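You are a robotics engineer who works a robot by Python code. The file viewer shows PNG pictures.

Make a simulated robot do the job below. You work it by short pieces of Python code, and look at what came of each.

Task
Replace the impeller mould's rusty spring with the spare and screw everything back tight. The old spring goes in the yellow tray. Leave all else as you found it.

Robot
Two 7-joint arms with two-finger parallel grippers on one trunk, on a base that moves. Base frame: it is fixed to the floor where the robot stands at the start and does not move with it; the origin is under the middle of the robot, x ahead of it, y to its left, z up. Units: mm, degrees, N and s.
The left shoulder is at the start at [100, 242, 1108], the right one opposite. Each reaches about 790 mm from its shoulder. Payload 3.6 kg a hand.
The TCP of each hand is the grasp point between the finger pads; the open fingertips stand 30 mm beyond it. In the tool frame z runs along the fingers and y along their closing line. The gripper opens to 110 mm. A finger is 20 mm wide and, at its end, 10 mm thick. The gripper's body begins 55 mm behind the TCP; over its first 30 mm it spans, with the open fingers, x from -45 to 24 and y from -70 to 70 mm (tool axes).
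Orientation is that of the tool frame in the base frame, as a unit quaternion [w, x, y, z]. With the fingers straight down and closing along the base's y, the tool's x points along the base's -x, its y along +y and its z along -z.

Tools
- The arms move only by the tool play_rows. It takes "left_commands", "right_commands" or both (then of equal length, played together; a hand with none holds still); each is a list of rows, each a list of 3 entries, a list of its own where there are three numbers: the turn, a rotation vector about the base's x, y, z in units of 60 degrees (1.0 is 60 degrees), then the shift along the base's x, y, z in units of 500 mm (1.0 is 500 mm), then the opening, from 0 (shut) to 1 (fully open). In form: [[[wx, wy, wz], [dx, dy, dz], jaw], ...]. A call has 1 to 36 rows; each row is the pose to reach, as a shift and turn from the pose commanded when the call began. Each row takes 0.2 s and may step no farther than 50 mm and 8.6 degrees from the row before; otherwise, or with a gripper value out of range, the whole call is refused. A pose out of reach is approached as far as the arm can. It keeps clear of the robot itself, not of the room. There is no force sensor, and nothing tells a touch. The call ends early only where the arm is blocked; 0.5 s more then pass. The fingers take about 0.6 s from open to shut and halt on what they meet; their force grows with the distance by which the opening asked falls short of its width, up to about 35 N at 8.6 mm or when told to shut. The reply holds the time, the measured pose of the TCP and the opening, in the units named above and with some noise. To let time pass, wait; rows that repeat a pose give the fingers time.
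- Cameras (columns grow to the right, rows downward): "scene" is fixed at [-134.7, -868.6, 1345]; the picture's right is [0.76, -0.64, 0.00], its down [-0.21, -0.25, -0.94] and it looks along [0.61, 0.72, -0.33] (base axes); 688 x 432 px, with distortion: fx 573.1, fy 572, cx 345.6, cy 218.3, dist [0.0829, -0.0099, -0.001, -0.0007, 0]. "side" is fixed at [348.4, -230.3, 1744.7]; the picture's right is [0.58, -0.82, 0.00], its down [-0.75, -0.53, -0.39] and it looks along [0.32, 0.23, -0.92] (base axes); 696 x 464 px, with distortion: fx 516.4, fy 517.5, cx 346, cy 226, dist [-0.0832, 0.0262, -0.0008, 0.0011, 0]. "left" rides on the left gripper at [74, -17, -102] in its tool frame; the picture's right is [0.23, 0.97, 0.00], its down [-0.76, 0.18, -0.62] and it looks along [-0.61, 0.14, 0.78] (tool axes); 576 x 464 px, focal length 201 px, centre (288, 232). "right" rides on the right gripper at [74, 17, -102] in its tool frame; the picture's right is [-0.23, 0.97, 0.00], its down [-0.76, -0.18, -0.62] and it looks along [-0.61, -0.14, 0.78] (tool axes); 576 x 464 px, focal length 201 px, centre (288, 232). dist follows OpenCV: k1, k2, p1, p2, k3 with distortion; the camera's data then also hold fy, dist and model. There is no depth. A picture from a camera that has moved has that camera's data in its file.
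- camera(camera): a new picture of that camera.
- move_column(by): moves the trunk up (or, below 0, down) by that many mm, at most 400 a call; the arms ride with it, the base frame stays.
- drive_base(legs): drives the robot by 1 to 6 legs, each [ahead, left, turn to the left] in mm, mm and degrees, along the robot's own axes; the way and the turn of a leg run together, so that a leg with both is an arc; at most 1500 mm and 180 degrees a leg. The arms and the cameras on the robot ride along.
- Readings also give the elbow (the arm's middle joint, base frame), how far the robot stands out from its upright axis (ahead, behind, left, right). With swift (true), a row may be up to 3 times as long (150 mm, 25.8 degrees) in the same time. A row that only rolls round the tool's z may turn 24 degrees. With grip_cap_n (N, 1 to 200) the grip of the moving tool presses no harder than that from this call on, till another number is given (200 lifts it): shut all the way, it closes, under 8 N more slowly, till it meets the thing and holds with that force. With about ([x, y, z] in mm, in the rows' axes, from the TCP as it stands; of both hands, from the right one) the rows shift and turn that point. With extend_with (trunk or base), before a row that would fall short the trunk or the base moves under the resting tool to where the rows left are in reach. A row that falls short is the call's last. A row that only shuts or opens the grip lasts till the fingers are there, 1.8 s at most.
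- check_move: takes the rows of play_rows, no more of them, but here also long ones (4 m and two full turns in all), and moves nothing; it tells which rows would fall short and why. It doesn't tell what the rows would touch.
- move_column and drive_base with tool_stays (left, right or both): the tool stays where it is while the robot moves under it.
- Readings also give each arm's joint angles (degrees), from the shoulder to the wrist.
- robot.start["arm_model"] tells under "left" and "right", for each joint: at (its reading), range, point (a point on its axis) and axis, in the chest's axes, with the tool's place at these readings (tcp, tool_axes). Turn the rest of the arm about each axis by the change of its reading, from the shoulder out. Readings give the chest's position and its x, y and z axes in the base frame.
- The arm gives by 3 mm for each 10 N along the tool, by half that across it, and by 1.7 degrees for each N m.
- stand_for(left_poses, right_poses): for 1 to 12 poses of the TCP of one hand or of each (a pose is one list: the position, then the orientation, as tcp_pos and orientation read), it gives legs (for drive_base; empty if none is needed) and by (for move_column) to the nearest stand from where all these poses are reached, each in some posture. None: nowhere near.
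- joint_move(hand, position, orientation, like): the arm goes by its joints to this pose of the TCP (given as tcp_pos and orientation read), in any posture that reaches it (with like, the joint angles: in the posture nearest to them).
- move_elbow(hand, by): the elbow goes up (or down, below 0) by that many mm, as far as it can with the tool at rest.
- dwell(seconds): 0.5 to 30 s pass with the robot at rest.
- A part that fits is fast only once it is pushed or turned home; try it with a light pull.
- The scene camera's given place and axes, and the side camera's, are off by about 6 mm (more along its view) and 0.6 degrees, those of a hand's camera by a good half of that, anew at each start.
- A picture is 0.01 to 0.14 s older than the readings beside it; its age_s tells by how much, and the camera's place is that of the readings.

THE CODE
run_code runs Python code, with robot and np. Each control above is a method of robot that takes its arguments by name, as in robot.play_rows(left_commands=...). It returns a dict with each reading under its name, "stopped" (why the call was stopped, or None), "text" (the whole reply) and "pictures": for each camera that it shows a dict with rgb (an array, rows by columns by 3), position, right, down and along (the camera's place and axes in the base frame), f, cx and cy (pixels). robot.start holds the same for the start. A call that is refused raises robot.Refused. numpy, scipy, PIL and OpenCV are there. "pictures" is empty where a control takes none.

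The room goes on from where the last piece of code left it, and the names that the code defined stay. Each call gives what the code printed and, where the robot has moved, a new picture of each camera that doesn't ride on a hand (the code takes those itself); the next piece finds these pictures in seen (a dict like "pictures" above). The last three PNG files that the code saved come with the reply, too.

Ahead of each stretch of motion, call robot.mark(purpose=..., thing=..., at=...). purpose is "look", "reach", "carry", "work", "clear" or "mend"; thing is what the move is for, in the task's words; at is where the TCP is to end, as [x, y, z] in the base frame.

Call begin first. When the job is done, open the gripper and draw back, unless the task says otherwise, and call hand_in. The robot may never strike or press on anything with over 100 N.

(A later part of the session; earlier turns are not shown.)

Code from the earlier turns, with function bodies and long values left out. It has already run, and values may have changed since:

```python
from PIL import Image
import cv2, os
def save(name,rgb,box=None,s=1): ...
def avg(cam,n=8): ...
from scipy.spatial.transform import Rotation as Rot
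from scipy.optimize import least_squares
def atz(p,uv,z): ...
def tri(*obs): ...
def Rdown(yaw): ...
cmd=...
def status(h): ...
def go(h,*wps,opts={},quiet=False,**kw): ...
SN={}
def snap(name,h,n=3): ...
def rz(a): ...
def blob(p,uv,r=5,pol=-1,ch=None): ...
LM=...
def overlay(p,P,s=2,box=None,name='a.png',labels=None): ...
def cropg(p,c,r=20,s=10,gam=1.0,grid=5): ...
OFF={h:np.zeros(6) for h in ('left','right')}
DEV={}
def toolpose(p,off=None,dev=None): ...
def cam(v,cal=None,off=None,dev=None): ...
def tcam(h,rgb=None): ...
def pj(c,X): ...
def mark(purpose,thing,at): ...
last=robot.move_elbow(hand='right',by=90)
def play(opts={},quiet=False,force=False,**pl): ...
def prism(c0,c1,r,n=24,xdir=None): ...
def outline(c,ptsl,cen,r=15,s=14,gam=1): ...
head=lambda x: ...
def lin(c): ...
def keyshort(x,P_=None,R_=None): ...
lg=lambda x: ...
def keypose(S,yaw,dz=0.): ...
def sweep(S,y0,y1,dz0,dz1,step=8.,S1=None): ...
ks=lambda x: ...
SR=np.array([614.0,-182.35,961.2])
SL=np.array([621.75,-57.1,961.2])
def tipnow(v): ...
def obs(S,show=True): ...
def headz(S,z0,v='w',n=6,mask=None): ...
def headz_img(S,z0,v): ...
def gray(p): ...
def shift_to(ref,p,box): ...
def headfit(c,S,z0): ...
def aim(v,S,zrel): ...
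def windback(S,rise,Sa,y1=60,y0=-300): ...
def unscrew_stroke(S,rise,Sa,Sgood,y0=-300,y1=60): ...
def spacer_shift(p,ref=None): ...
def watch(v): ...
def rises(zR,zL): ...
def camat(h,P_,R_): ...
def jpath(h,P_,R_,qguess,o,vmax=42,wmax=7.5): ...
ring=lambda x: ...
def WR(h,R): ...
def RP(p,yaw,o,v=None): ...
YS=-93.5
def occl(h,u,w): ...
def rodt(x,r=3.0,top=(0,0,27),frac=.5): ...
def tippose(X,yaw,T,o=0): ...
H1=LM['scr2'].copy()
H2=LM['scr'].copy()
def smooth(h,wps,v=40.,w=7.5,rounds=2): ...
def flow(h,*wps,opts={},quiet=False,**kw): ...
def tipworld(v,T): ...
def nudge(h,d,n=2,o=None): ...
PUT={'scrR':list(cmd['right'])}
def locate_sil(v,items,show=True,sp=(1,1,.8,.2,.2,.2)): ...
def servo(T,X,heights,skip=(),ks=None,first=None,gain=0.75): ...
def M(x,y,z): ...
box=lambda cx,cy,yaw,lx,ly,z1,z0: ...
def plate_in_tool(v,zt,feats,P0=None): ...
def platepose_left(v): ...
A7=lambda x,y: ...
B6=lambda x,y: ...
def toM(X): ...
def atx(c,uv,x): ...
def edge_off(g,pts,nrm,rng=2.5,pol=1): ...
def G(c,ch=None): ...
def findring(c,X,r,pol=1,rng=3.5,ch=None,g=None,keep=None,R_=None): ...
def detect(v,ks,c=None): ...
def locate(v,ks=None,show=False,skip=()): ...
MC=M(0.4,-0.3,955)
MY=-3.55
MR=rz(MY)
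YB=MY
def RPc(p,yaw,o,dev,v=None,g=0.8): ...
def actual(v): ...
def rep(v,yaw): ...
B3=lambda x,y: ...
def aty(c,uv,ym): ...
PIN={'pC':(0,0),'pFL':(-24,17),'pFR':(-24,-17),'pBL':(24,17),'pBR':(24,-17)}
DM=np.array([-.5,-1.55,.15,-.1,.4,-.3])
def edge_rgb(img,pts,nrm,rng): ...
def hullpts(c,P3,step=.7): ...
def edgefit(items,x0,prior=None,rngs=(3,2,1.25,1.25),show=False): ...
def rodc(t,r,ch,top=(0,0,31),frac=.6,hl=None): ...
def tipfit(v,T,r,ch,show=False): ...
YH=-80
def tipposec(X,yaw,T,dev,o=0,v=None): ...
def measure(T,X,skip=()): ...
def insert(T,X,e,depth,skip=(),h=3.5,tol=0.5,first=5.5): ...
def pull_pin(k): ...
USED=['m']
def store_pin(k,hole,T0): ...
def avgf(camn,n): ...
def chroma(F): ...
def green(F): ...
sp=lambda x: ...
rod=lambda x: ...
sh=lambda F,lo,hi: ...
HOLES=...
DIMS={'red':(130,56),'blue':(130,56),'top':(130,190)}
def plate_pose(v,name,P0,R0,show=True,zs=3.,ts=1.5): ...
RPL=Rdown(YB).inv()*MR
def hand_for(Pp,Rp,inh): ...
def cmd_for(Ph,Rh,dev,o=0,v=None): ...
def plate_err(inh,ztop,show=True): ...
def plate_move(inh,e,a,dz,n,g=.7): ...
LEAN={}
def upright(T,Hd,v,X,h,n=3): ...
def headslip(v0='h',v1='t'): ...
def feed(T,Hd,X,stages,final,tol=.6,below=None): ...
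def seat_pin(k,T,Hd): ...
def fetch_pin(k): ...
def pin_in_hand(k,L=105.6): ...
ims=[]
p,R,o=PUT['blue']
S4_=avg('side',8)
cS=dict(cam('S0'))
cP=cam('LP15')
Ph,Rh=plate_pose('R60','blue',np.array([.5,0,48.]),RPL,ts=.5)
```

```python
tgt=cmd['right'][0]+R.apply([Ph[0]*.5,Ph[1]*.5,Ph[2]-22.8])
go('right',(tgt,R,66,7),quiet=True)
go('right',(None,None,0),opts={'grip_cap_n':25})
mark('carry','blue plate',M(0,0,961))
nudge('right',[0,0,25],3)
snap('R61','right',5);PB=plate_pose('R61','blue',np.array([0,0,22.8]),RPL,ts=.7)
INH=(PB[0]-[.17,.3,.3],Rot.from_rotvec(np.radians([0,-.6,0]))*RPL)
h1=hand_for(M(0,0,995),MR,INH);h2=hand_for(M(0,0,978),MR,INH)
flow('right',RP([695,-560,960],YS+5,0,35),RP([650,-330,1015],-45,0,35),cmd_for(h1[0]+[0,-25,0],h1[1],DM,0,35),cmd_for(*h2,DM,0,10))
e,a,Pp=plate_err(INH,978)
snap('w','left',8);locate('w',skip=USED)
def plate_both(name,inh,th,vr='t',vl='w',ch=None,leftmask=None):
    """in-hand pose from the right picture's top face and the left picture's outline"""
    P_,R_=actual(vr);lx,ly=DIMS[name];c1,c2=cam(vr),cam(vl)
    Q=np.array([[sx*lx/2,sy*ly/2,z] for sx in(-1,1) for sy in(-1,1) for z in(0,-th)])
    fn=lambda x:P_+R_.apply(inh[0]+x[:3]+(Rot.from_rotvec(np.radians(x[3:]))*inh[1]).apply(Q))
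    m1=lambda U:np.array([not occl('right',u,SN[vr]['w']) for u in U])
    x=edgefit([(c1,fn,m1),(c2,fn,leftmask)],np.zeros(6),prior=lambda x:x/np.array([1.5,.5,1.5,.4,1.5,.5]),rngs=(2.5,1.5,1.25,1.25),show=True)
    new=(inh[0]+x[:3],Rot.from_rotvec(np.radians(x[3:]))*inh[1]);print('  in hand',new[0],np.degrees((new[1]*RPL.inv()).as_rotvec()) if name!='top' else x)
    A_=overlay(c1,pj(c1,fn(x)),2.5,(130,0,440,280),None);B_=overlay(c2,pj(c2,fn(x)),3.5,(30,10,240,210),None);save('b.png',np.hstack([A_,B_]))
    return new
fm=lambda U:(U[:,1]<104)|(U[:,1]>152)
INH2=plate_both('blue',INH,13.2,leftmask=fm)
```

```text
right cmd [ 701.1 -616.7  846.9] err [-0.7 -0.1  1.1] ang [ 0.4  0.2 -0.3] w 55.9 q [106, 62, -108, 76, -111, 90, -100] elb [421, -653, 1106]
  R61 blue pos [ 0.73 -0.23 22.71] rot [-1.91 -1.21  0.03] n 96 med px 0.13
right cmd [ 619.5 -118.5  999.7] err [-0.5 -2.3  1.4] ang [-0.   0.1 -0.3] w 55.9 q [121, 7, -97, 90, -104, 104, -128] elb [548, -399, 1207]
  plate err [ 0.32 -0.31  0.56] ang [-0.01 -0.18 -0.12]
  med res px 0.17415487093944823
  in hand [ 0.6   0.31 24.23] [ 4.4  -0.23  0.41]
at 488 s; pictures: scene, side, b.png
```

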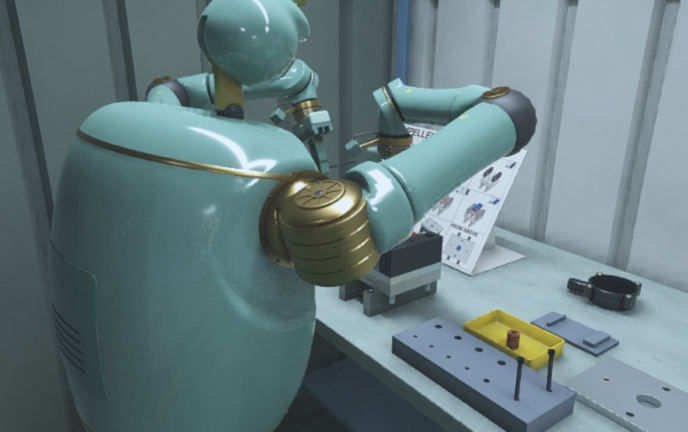

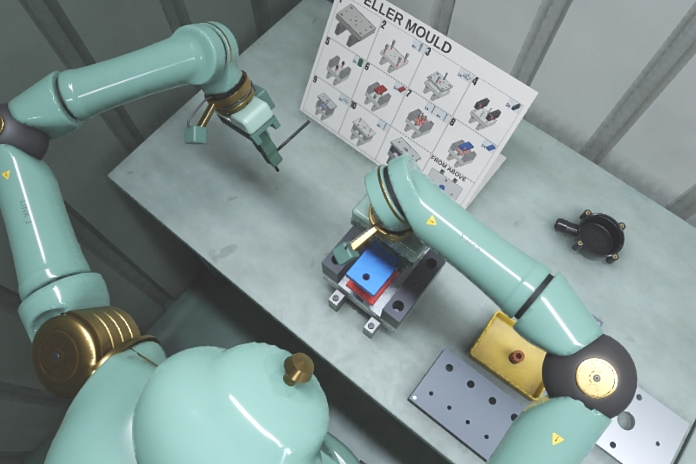

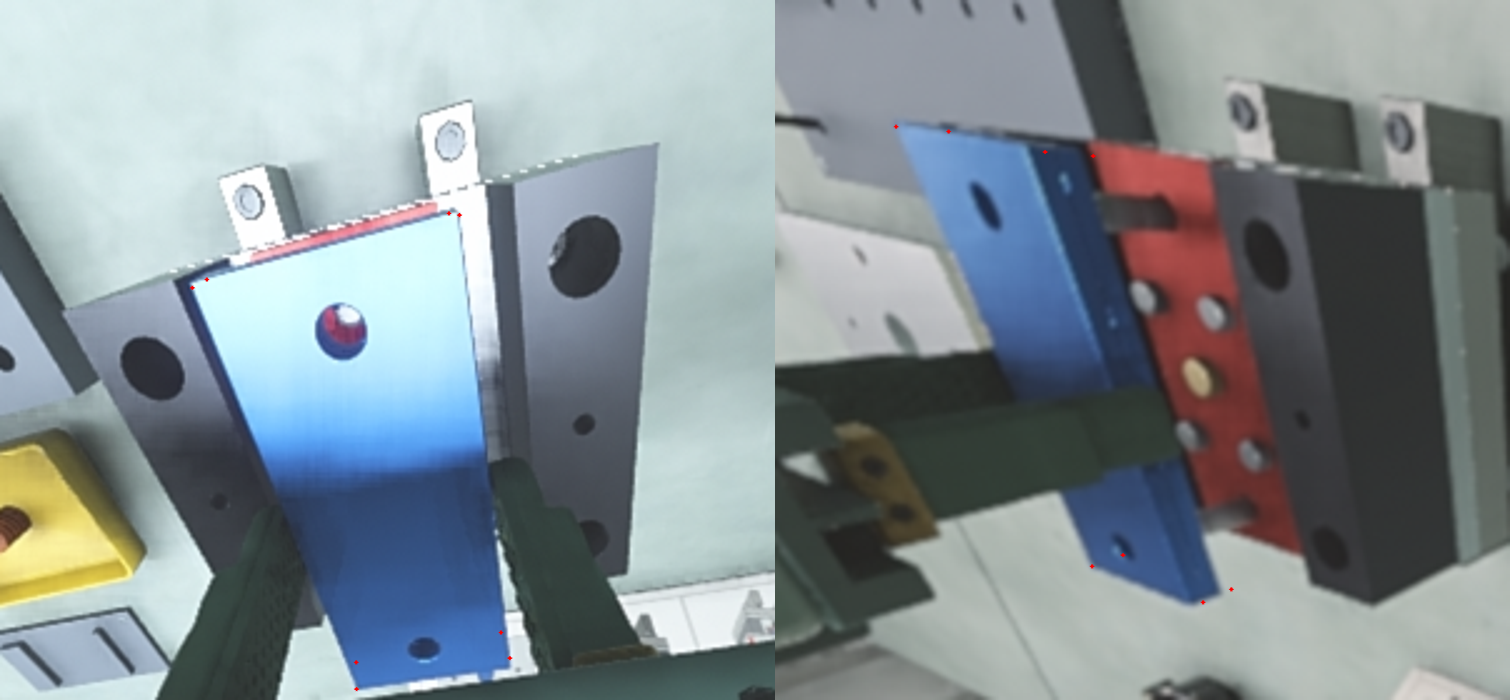

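```python
B3b=lambda x,y:(30+(x-775)/3.5-.5,10+y/3.5-.5)
cw=cam('w');print([aty(cw,B3b(*u),28.0+e[1]) for u in[(1029,146),(1191,604)]],[aty(cw,B3b(*u),-28.0+e[1]) for u in[(897,126),(1092,567)]])
for v in('R34','t'):
    ct=tcam('right',SN[v]['rgb']);print(v,[atz(ct,findring(ct,np.array([sx*49.7+.5,0,22.5]),5.4,0,ch=[0,.5,.5])[0],22.5) for sx in(1,-1)])
c=cam('t');hs=[]
for sx in(-1,1):
    X=Pp+MR.apply([sx*49.7,0,0]);r=findring(c,X,5.4,0,ch=[0,.5,.5]);r2=findring(cw,X,5.4,1,ch=[0,.3,.7]);Xh,er=tri((c,r[0]),(cw,r2[0]));print(toM(Xh),er,r[1],r2[1]);hs.append(Xh)
```

```text
[array([-65.34,  27.69, 977.48]), array([ 64.45,  27.69, 978.92])] [array([-65.05, -28.31, 978.07]), array([ 65.42, -28.31, 978.65])]
R34 [array([50.34,  0.23, 22.5 ]), array([-49.74,  -0.06,  22.5 ])]
t [array([50.81,  0.39, 22.5 ]), array([-49.64,  -0.4 ,  22.5 ])]
[-50.05   0.8  979.27] [0.1, 0.1] 0.825 1.0
[ 49.69  -0.13 978.9 ] [0.0, 0.0] 1.0 0.9
at 488 s; pictures: none, as the robot has not moved
```

```python
P_,R_=actual('t');Pw=M(-.1,.2,978.7);Rw=rz(MY-.35)
INH=(R_.inv().apply(Pw-P_),R_.inv()*Rw)
e=Pw-M(0,0,978);a=np.array([0,0,-.35])
plate_move(INH,e,a,-13.5-e[2],3);e,a,Pp=plate_err(INH,964.5)
plate_move(INH,e,a,-9-e[2],4,.5);e,a,Pp=plate_err(INH,955.5)
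if e[2]<1.5:
    plate_move(INH,e,a,-11-e[2],3,.4);e,a,Pp=plate_err(INH,944.5)
    if e[2]<1.5:
        plate_move(INH,e,a,-6.5-e[2],3,.3);e,a,Pp=plate_err(INH,938)
        mark('clear','blue plate',M(0,0,1000))
        go('right',(None,None,64.5),quiet=True)
        nudge('right',[0,0,40],3)
        snap('R62','right',5);locate('R62',skip=USED);snap('LP16','left',6);locate('LP16',skip=USED)
        bx=box(*MC[:2],MY,130,56,938,938)
        A_=overlay(SN['R62'],pj(cam('R62'),bx),2.5,(130,0,440,280),None);B_=overlay(SN['LP16'],pj(cam('LP16'),bx),3.5,(50,10,260,210),None);save('b.png',np.hstack([A_,B_]))
```

```text
plate err [-0.14  1.22  0.  ] ang [-0.01  0.08  0.19]
  plate err [-0.12  0.3  -0.49] ang [-0.05  0.11  0.16]
  plate err [-0.37 -0.47  0.51] ang [-0.02  0.02  0.15]
  plate err [ 0.15 -0.14  0.21] ang [-0.02  0.04  0.19]
at 493 s; pictures: scene, side, b.png
```

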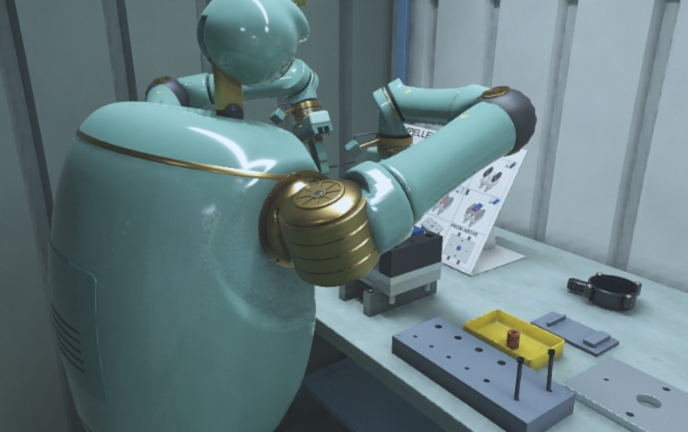

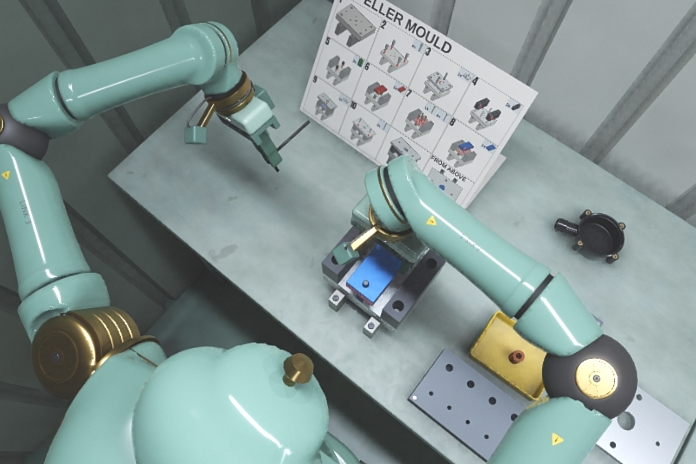

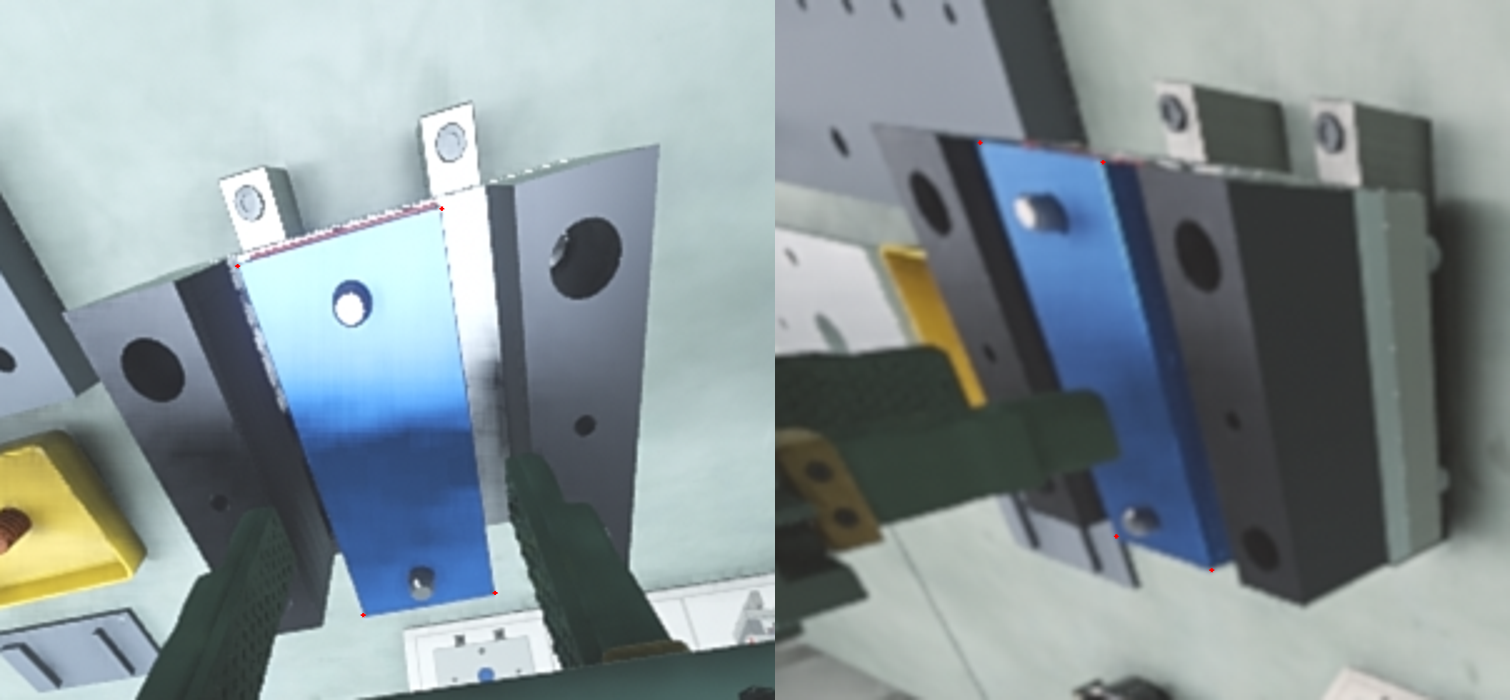

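```python
p,R,o=PUT['top'];p=p+R.apply([3.4,0,0]);mark('reach','top plate',p)
flow('right',RP(M(0,-60,1010),-15,64),RP([622,-510,975],-80,63),(p+[0,0,60],R,63,30),(p+[0,0,28],R,63,12))
snap('R63','right',5)
RTP=Rdown(YS).inv()*MR
ref=plate_pose('R26','top',np.array([3.5,40.9,19.7]),RTP);plate_pose('R29','top',np.array([3.5,40.9,19.7]),RTP)
Ph,Rh=plate_pose('R63','top',np.array([0,40.9,48.5]),RTP)
ct=tcam('right',SN['R63']['rgb']);overlay(ct,pj(ct,Ph+Rh.apply([[-49.7,0,0],[49.7,0,0],[0,62.9,0],[0,0,0],[-65,95,0],[65,95,0]])),1.8,(0,0,576,300),'a.png')
```

```text
right cmd [ 619.1 -609.3  859.5] err [-1.2 -1.3  0.8] ang [ 0.3  0.2 -0.1] w 63.9 q [112, 77, -111, 99, -118, 93, -92] elb [346, -687, 1113]
  R26 top pos [ 2.51 40.72 20.15] rot [-1.05  0.09 -0.47] n 163 med px 0.24
  R29 top pos [ 2.68 40.06 19.42] rot [-0.35 -0.84 -0.5 ] n 167 med px 0.21
  R63 top pos [-0.44 41.07 47.46] rot [ 0.01 -1.15 -0.3 ] n 205 med px 0.17
at 497 s; pictures: scene, side, a.png
```

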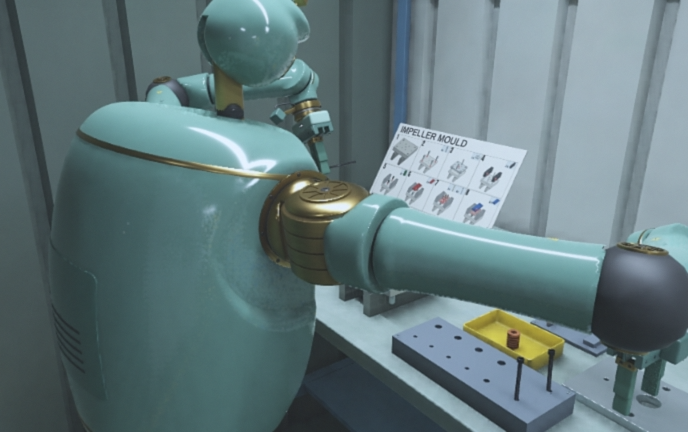

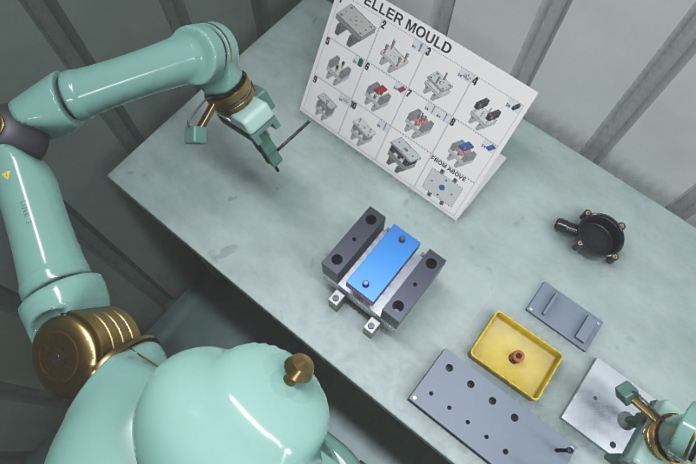

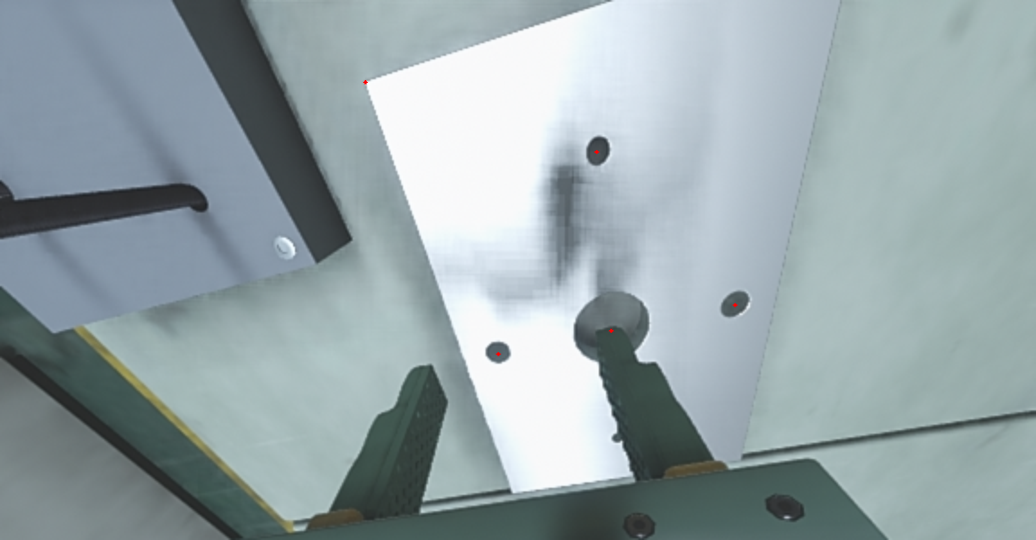

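```python
DIMS['top']=(130,188)
ref=plate_pose('R26','top',np.array([3.5,40.9,19.7]),RTP);r23=plate_pose('R23','top',np.array([3.5,40.9,19.7]),RTP)
Ph,Rh=plate_pose('R63','top',np.array([0,40.9,48.5]),RTP)
tgt=cmd['right'][0]+R.apply([Ph[0]*.6,(Ph[1]-40.6)*.6,28])
go('right',(tgt+[0,0,12],R,63,8),(tgt,R,63,5),quiet=True)
go('right',(None,None,0),opts={'grip_cap_n':200})
mark('carry','top plate',M(-40.7,0,975))
p,R,o=cmd['right'];play(right=[(p+[0,0,z],R,0) for z in(2,5,9,15,24,35)])
snap('R64','right',5);PT=plate_pose('R64','top',np.array([0,40.9,19.7]),RTP)
save('a.png',SN['R64']['rgb'],(0,0,576,300),1.5)
```

```text
R26 top pos [ 3.16 40.86 19.69] rot [-0.42 -0.05 -0.31] n 164 med px 0.19
  R23 top pos [ 3.5  40.87 19.28] rot [-0.38 -0.43 -0.59] n 164 med px 0.28
  R63 top pos [ 0.1  41.15 47.16] rot [ 0.09 -0.3  -0.07] n 206 med px 0.11
right cmd [ 619.4 -609.3  831.5] err [ 0.1 -0.1 -0.6] ang [ 0.3  0.2 -0.2] w 50.0 q [107, 76, -111, 98, -117, 87, -90] elb [352, -686, 1110]
right cmd [ 619.4 -609.3  866.5] err [-0.7 -0.9 -0.1] ang [ 0.4  0.8 -0.2] w 50.0 q [111, 77, -110, 99, -118, 95, -93] elb [348, -687, 1114]
  R64 top pos [-0.58 40.87 19.58] rot [-0.43 -0.03 -0.14] n 168 med px 0.18
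at 502 s; pictures: scene, side, a.png
```

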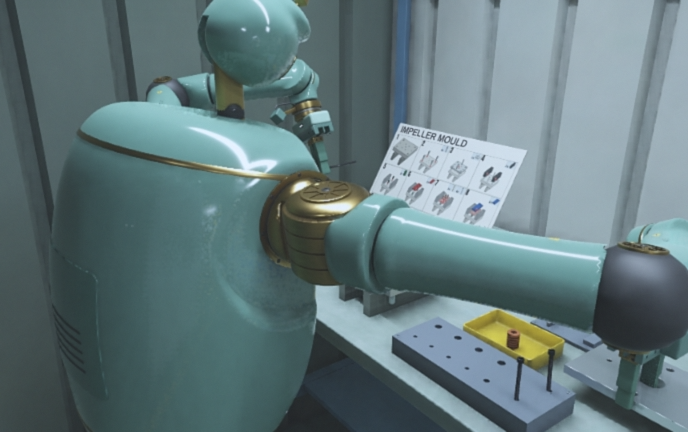

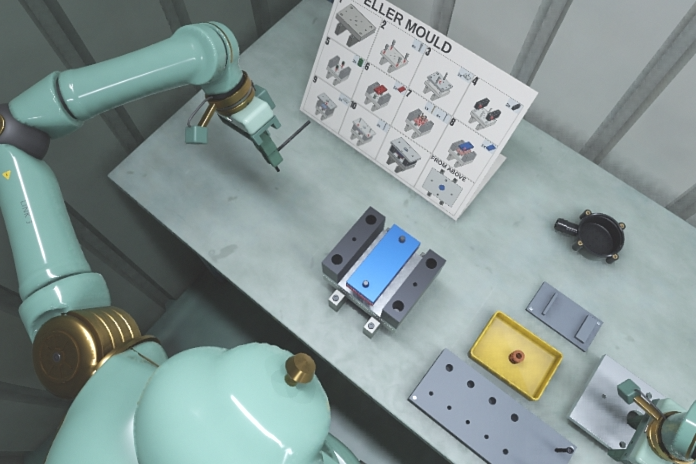

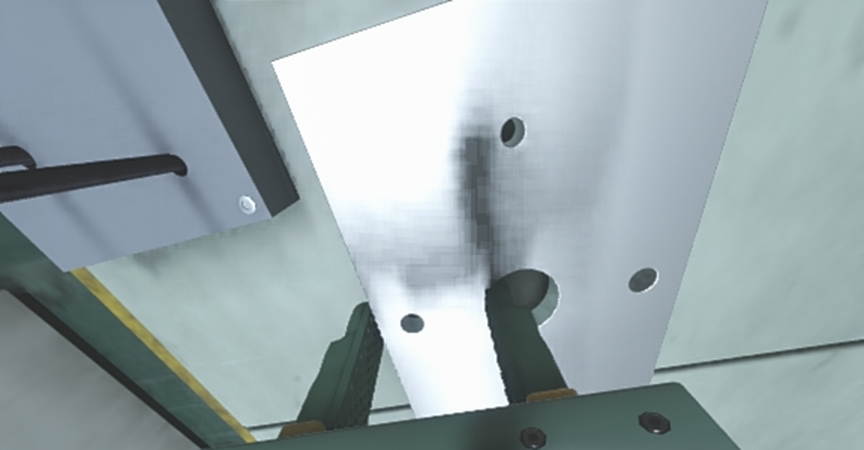

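```python
def plate_world(cams,name,P0,R0,sig=(3,3,1.0,.6,.6,1.5),show=True,th=14):
    lx,ly=DIMS[name];pts=[];tan=[]
    for hx,hy,r in HOLES[name]+[(0,0,16)]:
        n=24 if r<10 else 48
        for a in np.arange(n)*2*np.pi/n: pts.append([hx+r*np.cos(a),hy+r*np.sin(a),0]);tan.append([-np.sin(a),np.cos(a),0])
    for s in(-1,1):
        for t in np.arange(-lx/2+3,lx/2-2,2): pts.append([t,s*ly/2,0]);tan.append([1,0,0])
        for t in np.arange(-ly/2+3,ly/2-2,2): pts.append([s*lx/2,t,0]);tan.append([0,1,0])
    pts=np.array(pts,float);tan=np.array(tan,float);x=np.zeros(6)
    def W_(x,Q): return P0+x[:3]+(Rot.from_rotvec(np.radians(x[3:]))*R0).apply(Q)
    sel=[]
    for c,mk in cams:
        U=pj(c,W_(x,pts));m=(U.min(1)>4)&(U[:,0]<c['rgb'].shape[1]-5)&(U[:,1]<c['rgb'].shape[0]-5)
        if mk: m&=mk(pts,U)
        sel.append(m)
    for rg in(3,2,1.25,1.25):
        dat=[]
        for (c,mk),m in zip(cams,sel):
            Q,Tn=pts[m],tan[m];U=pj(c,W_(x,Q));t2=pj(c,W_(x,Q+Tn*.1))-U;n=np.c_[t2[:,1],-t2[:,0]];n/=np.linalg.norm(n,axis=1)[:,None]
            o,s=edge_rgb(c['rgb'].astype(float),U,n,rg);dat.append((c,Q,U+o[:,None]*n,n,np.clip(s/25,0,1)))
        f=least_squares(lambda x:np.concatenate([((pj(c,W_(x,Q))-E)*n).sum(1)*w/.25 for c,Q,E,n,w in dat]+[x/np.array(sig)*3]),x,loss='cauchy',f_scale=1 if rg<2 else 4);x=f.x
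    Pw,Rw=P0+x[:3],Rot.from_rotvec(np.radians(x[3:]))*R0
    if show: print('  plate',toM(Pw),'ang',np.degrees((Rw*MR.inv()).as_rotvec()),'med px',round(np.median(np.abs(f.fun[:-6]))*.25,2))
    return Pw,Rw
mL=lambda Q,U:(Q[:,0]>-62)
def sidecam(p): c=dict(cam('S0'));c['rgb']=p['rgb'];return c
locate('LP0');locate('LP1',skip=['m'])
o0=plate_world([(cam('LP0'),mL),(cam('S0'),None)],'top',M(0,0,955),MR)
plate_world([(cam('LP0'),mL)],'top',M(0,0,955),MR);plate_world([(cam('S0'),None)],'top',M(0,0,955),MR)
INT=(np.array([-.5,40.85,19.5]),Rot.from_rotvec(np.radians([-.2,0,-.15]))*RTP)
DT=np.array([-.6,-1.3,0,.25,0,-.2])
h1=hand_for(M(0,0,1000),MR,INT);h2=hand_for(M(0,0,977),MR,INT)
flow('right',RP([619,-590,985],YS,0,25),RP([596,-330,1020],YS,0,30),cmd_for(h1[0]+[0,-20,0],h1[1],DT,0,30),cmd_for(*h2,DT,0,8))
def top_now(show=True):
    snap('w','left',6);locate('w');sd=sidecam(avg('side',6));snap('t','right',3)
    Pn,Rn=toolpose(SN['t'],dev=DT);Pn[2]=0.5*Pn[2]+0.5*last['right_tcp_pos'][2]
    P0,R0_=Pn+Rn.apply(INT[0]),Rn*INT[1]
    mS=lambda Q,U:(Q[:,1]>35)|((Q[:,0]<-60)&(Q[:,1]>25))
    mLl=lambda Q,U:(Q[:,0]>-62)&((Q[:,1]>15)|(Q[:,0]>22))
    Pw,Rw=plate_world([(cam('w'),mLl),(sd,mS)],'top',P0,R0_,show=False)
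    e=Pw-M(0,0,Pw[2])-(o0[0]-M(0,0,o0[0][2]));e[2]=Pw[2]-o0[0][2];a=np.degrees((Rw*o0[1].inv()).as_rotvec())
    print('  top plate off',e,'ang',a,' by arm',P0-M(0,0,955))
    cs=Pw+Rw.apply([[sx*65,sy*94,0] for sx in(-1,1) for sy in(-1,1)]+[[hx,hy,0] for hx,hy,r in HOLES['top']])
    save('b.png',np.hstack([overlay(sd,pj(sd,cs),4,(300,180,475,345),None)[:660],overlay(SN['w'],pj(cam('w'),cs),3.3,(10,10,240,210),None)[:660]]))
    return e,a
e,a=top_now()
```

```text
plate [ -0.52   0.06 954.43] ang [-0.29 -0.97 -0.02] med px 0.28
  plate [ -0.09   2.72 955.76] ang [-0.1   0.36 -0.02] med px 0.19
  plate [ -2.48  -0.98 960.21] ang [-0.33 -0.07 -0.02] med px 0.08
right cmd [ 578.1 -116.1  996.1] err [-0.6 -1.   0.5] ang [ 0.2  0.3 -0.4] w 50.0 q [115, 8, -89, 99, -113, 110, -31] elb [553, -407, 1176]
  top plate off [ 0.93  0.7  21.84] ang [-0.17  0.83  0.08]  by arm [ 0.    0.   21.98]
at 507 s; pictures: scene, side, b.png
```

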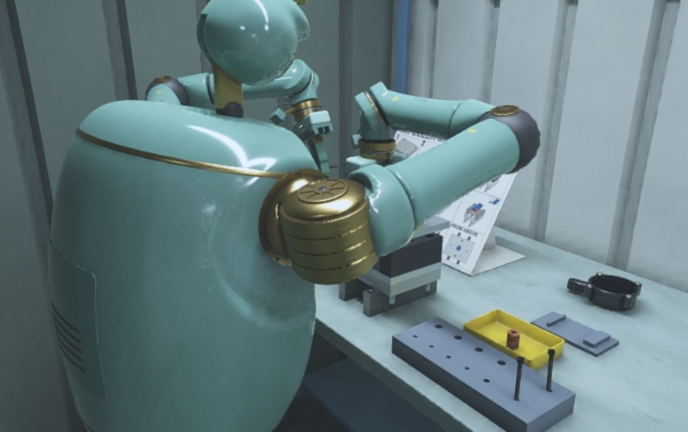

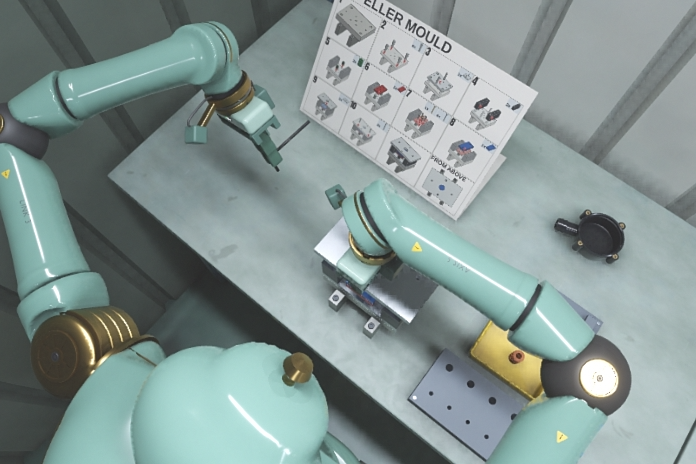

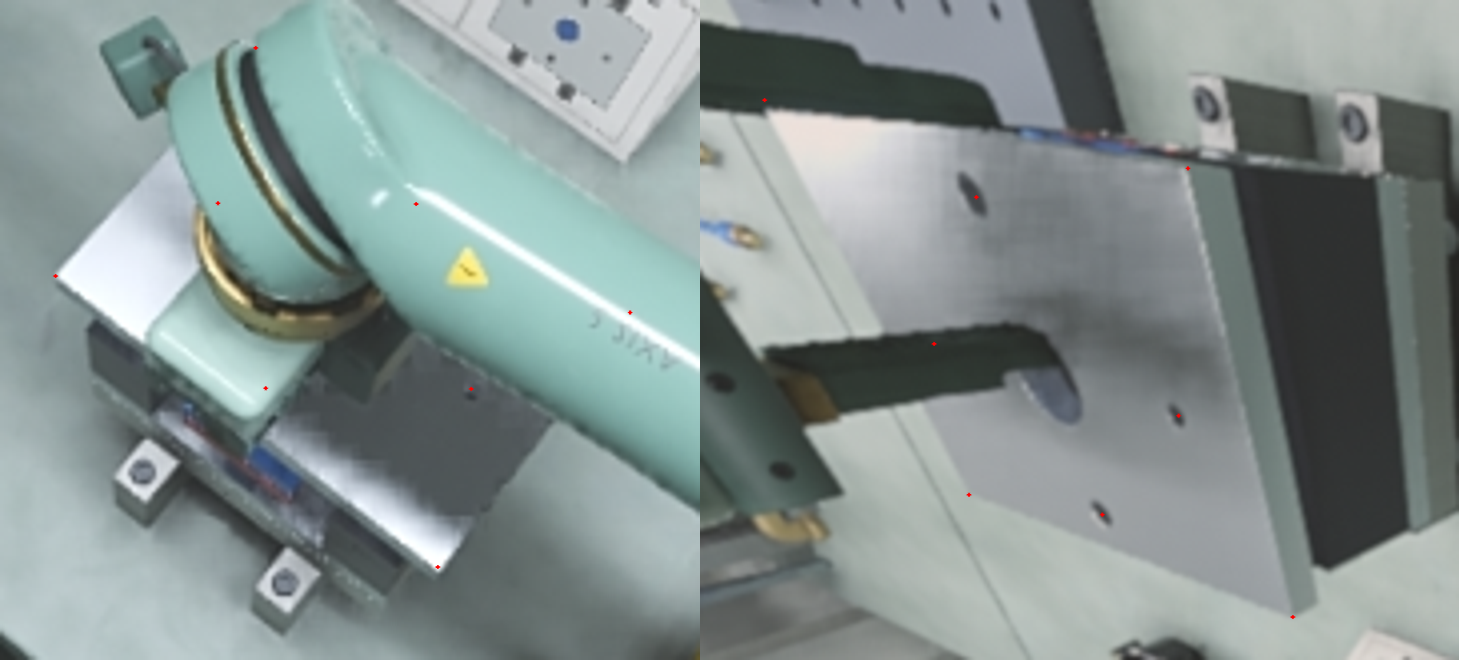

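```python
def edges2d(c,z,segs,x0,tilt=(0,0)):
    """offset of each named plate edge in mm along its normal, in the mould frame"""
    out={}
    for nm,(a,b,n) in segs.items():
        S=np.linspace(0,1,60);Q=np.array([M(*(np.array(a)+(np.array(b)-a)*s),z) for s in S]);N=MR.apply([n[0],n[1],0])
        U=pj(c,Q);t2=np.gradient(U,axis=0);nn=np.c_[t2[:,1],-t2[:,0]];nn/=np.linalg.norm(nn,axis=1)[:,None];k=((pj(c,Q+N)-U)*nn).sum(1)
        o,s=edge_rgb(c['rgb'].astype(float),U,nn,1.8);d=o/k;out[nm]=(round(float(np.median(d)),2),round(float(np.median(np.abs(d-np.median(d)))),2))
    return out
segs={'frontL':((-65,45),(-65,90),(1,0)),'frontR':((-65,-88),(-65,-45),(1,0)),'left':((-60,94),(-5,94),(0,1)),'right':((-60,-94),(-15,-94),(0,1))}
sd=sidecam(avg('side',12))
print('start',edges2d(cam('S0'),954.8,segs,0));print('now  ',edges2d(sd,954.8+22,segs,0))
segl={'leftF':((-60,94),(-10,94),(0,1)),'leftB':((10,94),(60,94),(0,1)),'backL':((65,10),(65,85),(1,0)),'backR':((65,-85),(65,-10),(1,0)),'right':((25,-94),(60,-94),(0,1))}
locate('LP4');locate('LP5')
print('start',edges2d(cam('LP0'),954.8,segl,0));print('start',edges2d(cam('LP1'),954.8,segl,0));print('now  ',edges2d(cam('w'),954.8+22,segl,0),DEV['w'])
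locate('t',show=True);P_,R_=actual('t');print('by right cam',toM(P_+R_.apply(INT[0])))
save('a.png',SN['t']['rgb'],(0,0,576,300),1.5)
```

```text
start {'frontL': (-1.21, 0.09), 'frontR': (-1.19, 0.1), 'left': (0.45, 0.07), 'right': (-0.9, 0.07)}
now   {'frontL': (-0.39, 0.1), 'frontR': (-0.6, 0.08), 'left': (0.25, 0.19), 'right': (-0.68, 0.33)}
start {'leftF': (1.86, 0.17), 'leftB': (1.99, 0.16), 'backL': (0.38, 0.3), 'backR': (0.84, 0.56), 'right': (0.91, 0.11)}
start {'leftF': (1.73, 0.19), 'leftB': (1.35, 0.14), 'backL': (0.87, 0.24), 'backR': (0.69, 0.44), 'right': (-0.13, 0.2)}
now   {'leftF': (2.48, 0.11), 'leftB': (2.55, 0.1), 'backL': (0.03, 0.14), 'backR': (0.13, 0.12), 'right': (0.08, 0.13)} [ 0.13  0.21 -0.07 -0.05 -0.04  0.06]
few []
by right cam [  0.53   1.39 977.01]
at 507 s; pictures: a.png
```

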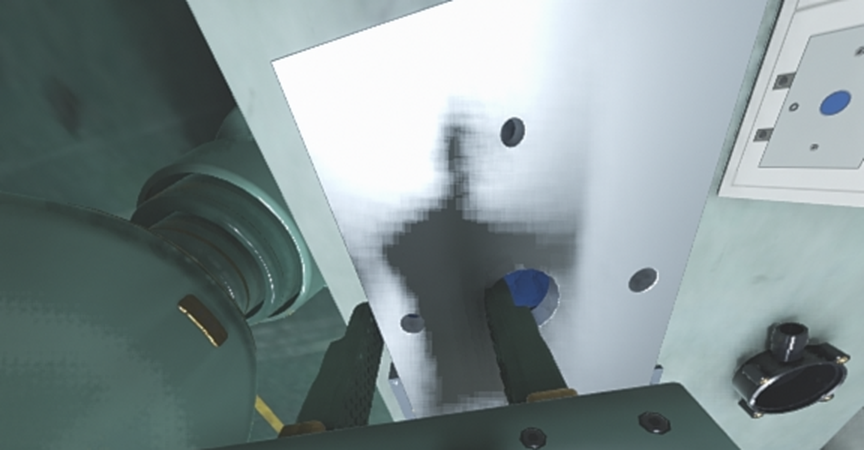

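```python
def topcheck(dz):
    snap('w','left',5);locate('w');sd=sidecam(avg('side',5));snap('t','right',3)
    s=edges2d(sd,954.8+dz,segs,0);l=edges2d(cam('w'),954.8+dz,segl,0)
    print(dz,'side',[v[0] for v in s.values()],'left',[v[0] for v in l.values()],status('right')[6:80]);return s,l
nudge('right',[-.1,-.2,-12],4);s,l=topcheck(10)
nudge('right',[0,0,-6],4);s,l=topcheck(4)
plate_pose('t','top',np.array([0,40.9,19.7]),RTP)
save('b.png',overlay(SN['w'],[],3.3,(10,10,240,210),None))
```

```text
10 side [-0.07, -0.35, -0.66, -1.64] left [1.41, 1.38, 0.57, 2.68, -1.09] cmd [ 578.  -116.3  984.1] err [-1.3 -1.8 -0.3] ang [ 0.2  0.3 -0.5] w 50.
4 side [-1.17, -1.15, 0.18, -0.96] left [1.51, 1.57, -0.06, 0.09, -0.89] cmd [ 578.  -116.3  978.1] err [-1.  -1.1  1.1] ang [ 0.3  0.4 -0.1] w 50.
  t top pos [-0.48 40.94 19.64] rot [-0.24 -0.35 -0.2 ] n 168 med px 0.22
at 509 s; pictures: scene, side, b.png
```

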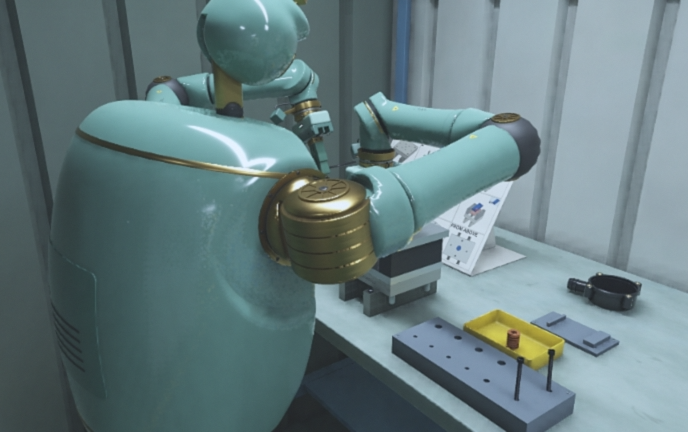

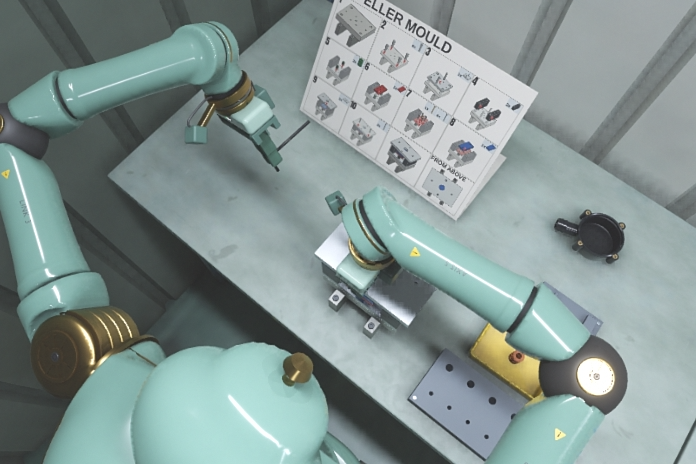

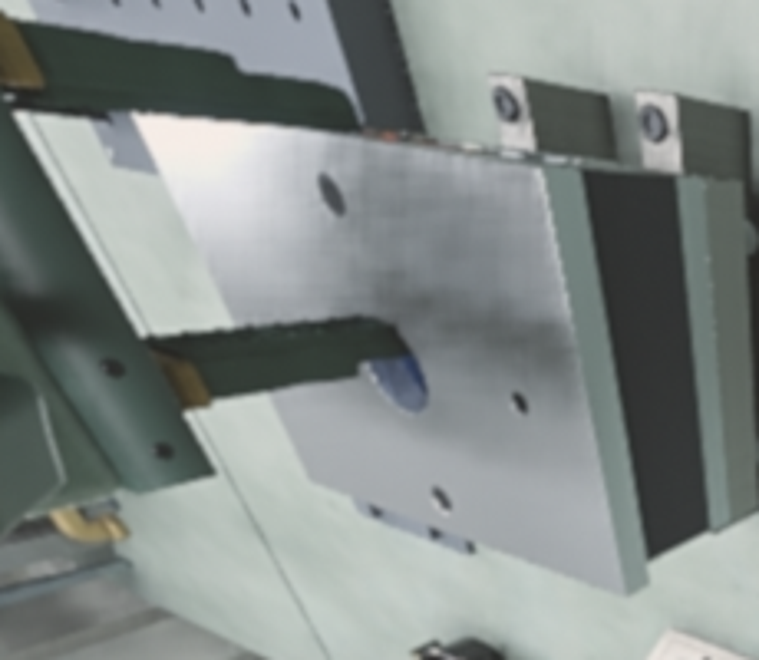

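```python
nudge('right',[0,0,-5.8],4);s,l=topcheck(0)
mark('clear','top plate',cmd['right'][0]+[0,0,45])
go('right',(None,None,63),quiet=True)
p,R,o=cmd['right'];play(right=[(p+[0,0,z],R,63) for z in(6,16,30,45)])
snap('R65','right',5);s,l=topcheck(0)
# the standing screws
cS=sidecam(avg('side',10));cC=dict(cam('C0'));cC['rgb']=avg('scene',10)['rgb']
a=outline(cC,[prism(H+[0,0,67],H+[0,0,61],5) for H in(H1,H2)],(535,372),30,8);c=cam('R20');locate('R20',skip=['scr','scr2']);c=cam('R20')
b=outline(c,[prism(H+[0,0,67],H+[0,0,61],5) for H in(H1,H2)],(318,172),45,5);save('a.png',np.hstack([a[:450],b]));save('r.png',SN['R65']['rgb'],(0,0,576,300),1.5)
```

```text
0 side [-0.43, -0.6, 0.25, -0.93] left [1.49, 1.15, 1.0, 0.89, -0.29] cmd [ 578.  -116.3  972.3] err [-0.9 -1.6  3.1] ang [ 0.4 -0.1 -0.1] w 50.
right cmd [ 578.  -116.3 1017.3] err [ 0.1 -0.7  1.4] ang [ 0.4 -0.1 -0.1] w 62.7 q [118, 8, -88, 98, -111, 111, -32] elb [548, -405, 1195]
0 side [-0.51, -0.59, 0.18, -0.91] left [1.71, 1.34, 1.1, 0.82, -0.08] cmd [ 578.  -116.3 1017.3] err [ 0.1 -0.7  1.4] ang [ 0.4 -0.1 -0.1] w 62.
at 512 s; pictures: scene, side, a.png, r.png
```

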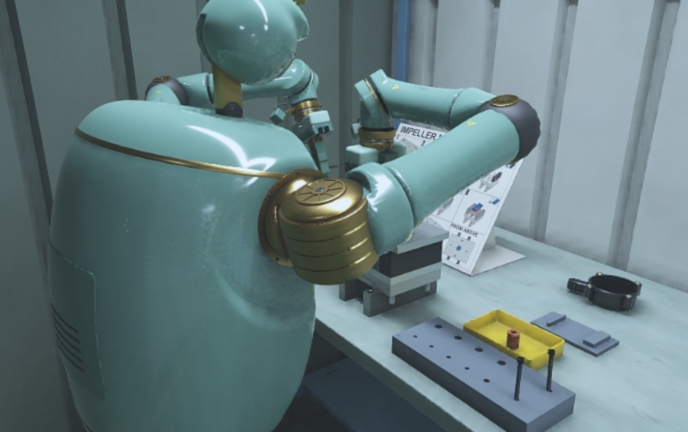

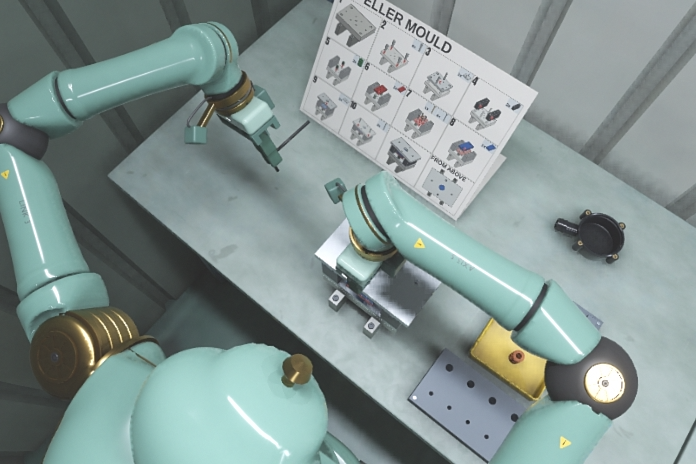

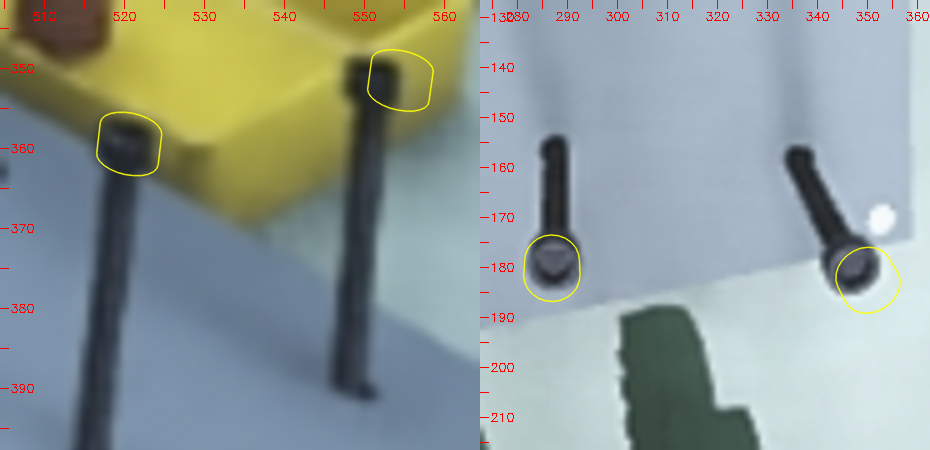

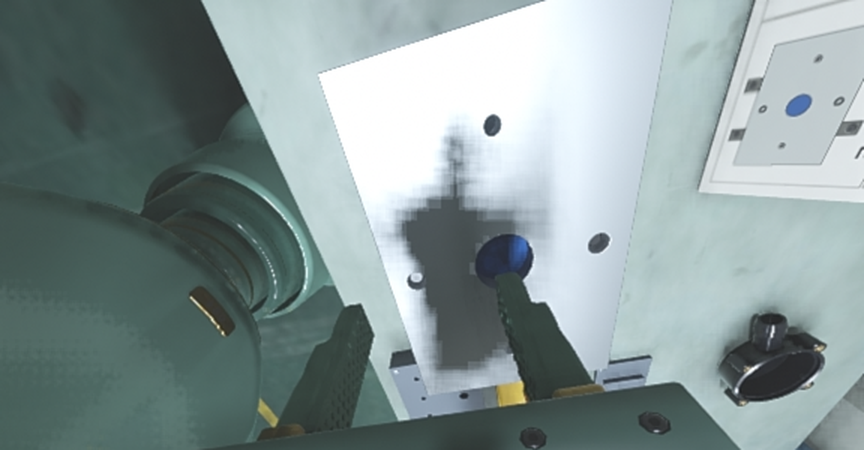

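```python
print(toM(SL),toM(SR))
cS3=sidecam(S4_);hd=lambda x:prism(x[:3],x[:3]-[0,0,6],4.9);SH={}
for nm,H,x0 in(('scrL',H1,H1+[0,1,67]),('scrR',H2,H2+[-3,3.5,67])):
    uc=pj(cC,x0)[0];ur=pj(c,x0)[0]
    x=edgefit([(cC,hd,lambda U:U[:,1]<uc[1]+3.5),(c,hd,lambda U:U[:,1]>ur[1]-3)],x0,show=True);SH[nm]=x;print(nm,x-H)
a=outline(cC,[hd(SH[k]) for k in SH],(535,372),30,8);b=outline(c,[hd(SH[k]) for k in SH],(318,172),45,5);save('a.png',np.hstack([a[:450],b]))
```

```text
[ -0.42  62.82 961.2 ] [ -0.4  -62.67 961.2 ]
  med res px 0.1410975016263698
scrL [ 0.88  1.52 65.41]
  med res px 0.09957448281431333
scrR [-2.36  3.5  64.85]
at 512 s; pictures: a.png
```

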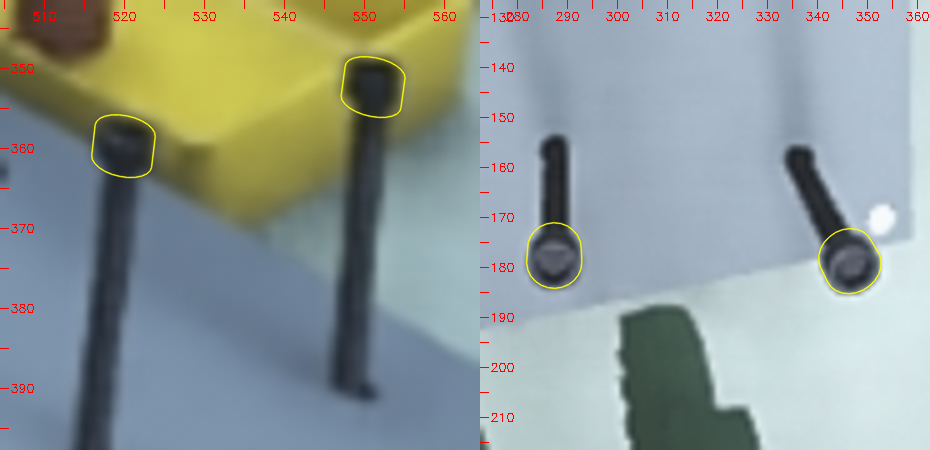

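```python
USED=['scr','scr2']
def fetch_screw(nm,H,yaw,S):
    lean=SH[nm]-H;ty=Rdown(yaw).apply([0,1,0]);off=lean-ty*(lean@ty);X=np.r_[H[:2]+off[:2],920.0]
    d0=np.array([-.6,-1.4,.4,.2,.1,-.2]);name='left screw' if nm=='scrL' else 'right screw'
    mark('reach',name,X)
    flow('right',RP([cmd['right'][0][0]-10,cmd['right'][0][1]-70,1020],YS,30),RPc(X+[5,20,70],yaw,26,d0,None,1),RPc(X+[0,0,26],yaw,26,d0,12,1),quiet=True)
    snap('t','right',4);d=locate('t',skip=USED,show=True).copy();d=0.7*d+0.3*d0 if np.any(d) else d0
    a=outline(cam('t'),[hd(SH[nm])],(287,190),30,7)
    go('right',RPc(X+[0,0,8],yaw,26,d,8,1),RPc(X,yaw,26,d,4,1),quiet=True)
    go('right',(None,None,0),quiet=True,opts={'grip_cap_n':15});w=last['right_width'];print('  width',w)
    snap('g','right',3);save('r.png',np.hstack([a,cropg(SN['g'],(287,190),30,7)]))
    if not 8.3<w<10.8: raise RuntimeError('bad grip')
    T0=np.array([0,0,117.3]);mark('carry',name,np.r_[S[:2],988])
    p,R,o=cmd['right']
    up=[(p+[0,0,z],R,0) for z in(3,9,18,30,45)];cmd0=list(cmd['right']);cmd['right']=list(up[-1])
    rest=smooth('right',[(p+[5,8,95],R,0,30),tipposec([575,-265,985],YS,T0,DT),tipposec([S[0],S[1]-12,985],YS,T0,DT),tipposec([S[0],S[1],975],YS,T0,DT,v=6)],rounds=1);cmd['right']=cmd0
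    play(quiet=True,right=up+rest)
def plate_in_hand(v,show=False):
    Pn,Rn=toolpose(SN[v],dev=DT);P0=Rn.inv().apply(M(0,0,954.8)-Pn);R0_=Rn.inv()*MR
    return plate_pose(v,'top',P0,R0_,show,zs=.25,ts=.08)
def set_dev_from_plate(v):
    Pp,Rp=plate_in_hand(v);Rh=TOPW[1]*Rp.inv();Ph=TOPW[0]-Rh.apply(Pp);P0,R0_=toolpose(SN[v])
    DEV[v]=np.r_[Ph-P0,np.degrees((Rh*R0_.inv()).as_rotvec())];return DEV[v]
fetch_screw('scrL',H1,YS,SL)
snap('h','right',6);snap('w','left',8);locate('w',skip=USED)
sd=sidecam(avg('side',8));cw=cam('w')
for nm,(x,y,r) in {'F':(-49.7,0,5.5),'B':(49.7,0,5.5),'C':(0,0,16),'L':(0,62.8,3.3),'R':(0,-62.8,3.3)}.items():
    rl=findring(cw,M(x,y,954.8),r,0);r0_=findring(cam('LP1'),M(x,y,954.8),r,0)
    if rl and r0_: print(nm,toM(atz(cw,rl[0],954.8)),round(rl[1],2),'start',toM(atz(cam('LP1'),r0_[0],954.8)),round(r0_[1],2))
save('a.png',np.hstack([overlay(SN['h'],[],2,(100,40,476,290),None),overlay(SN['w'],[],2.5,(0,20,240,220),None)]))
```

```text
t {'big4': 0.07, 's4': 0.01, 'm': 0.08} dev [-0.47 -0.78  1.07 -0.01 -0.01 -0.29]
  width 8.7
F [-49.49   0.16 954.8 ] 1.0 start [-50.04   0.28 954.8 ] 1.0
B [ 51.38  -2.31 954.8 ] 0.8 start [ 51.33  -2.14 954.8 ] 0.82
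C [  0.5    0.32 954.8 ] 0.88 start [ -0.15   0.26 954.8 ] 0.98
L [  0.04  63.25 954.8 ] 1.0 start [  1.21  61.2  954.8 ] 0.88
R [  0.2  -61.93 954.8 ] 0.95 start [ -0.01 -65.07 954.8 ] 0.85
at 523 s; pictures: scene, side, r.png, a.png
```

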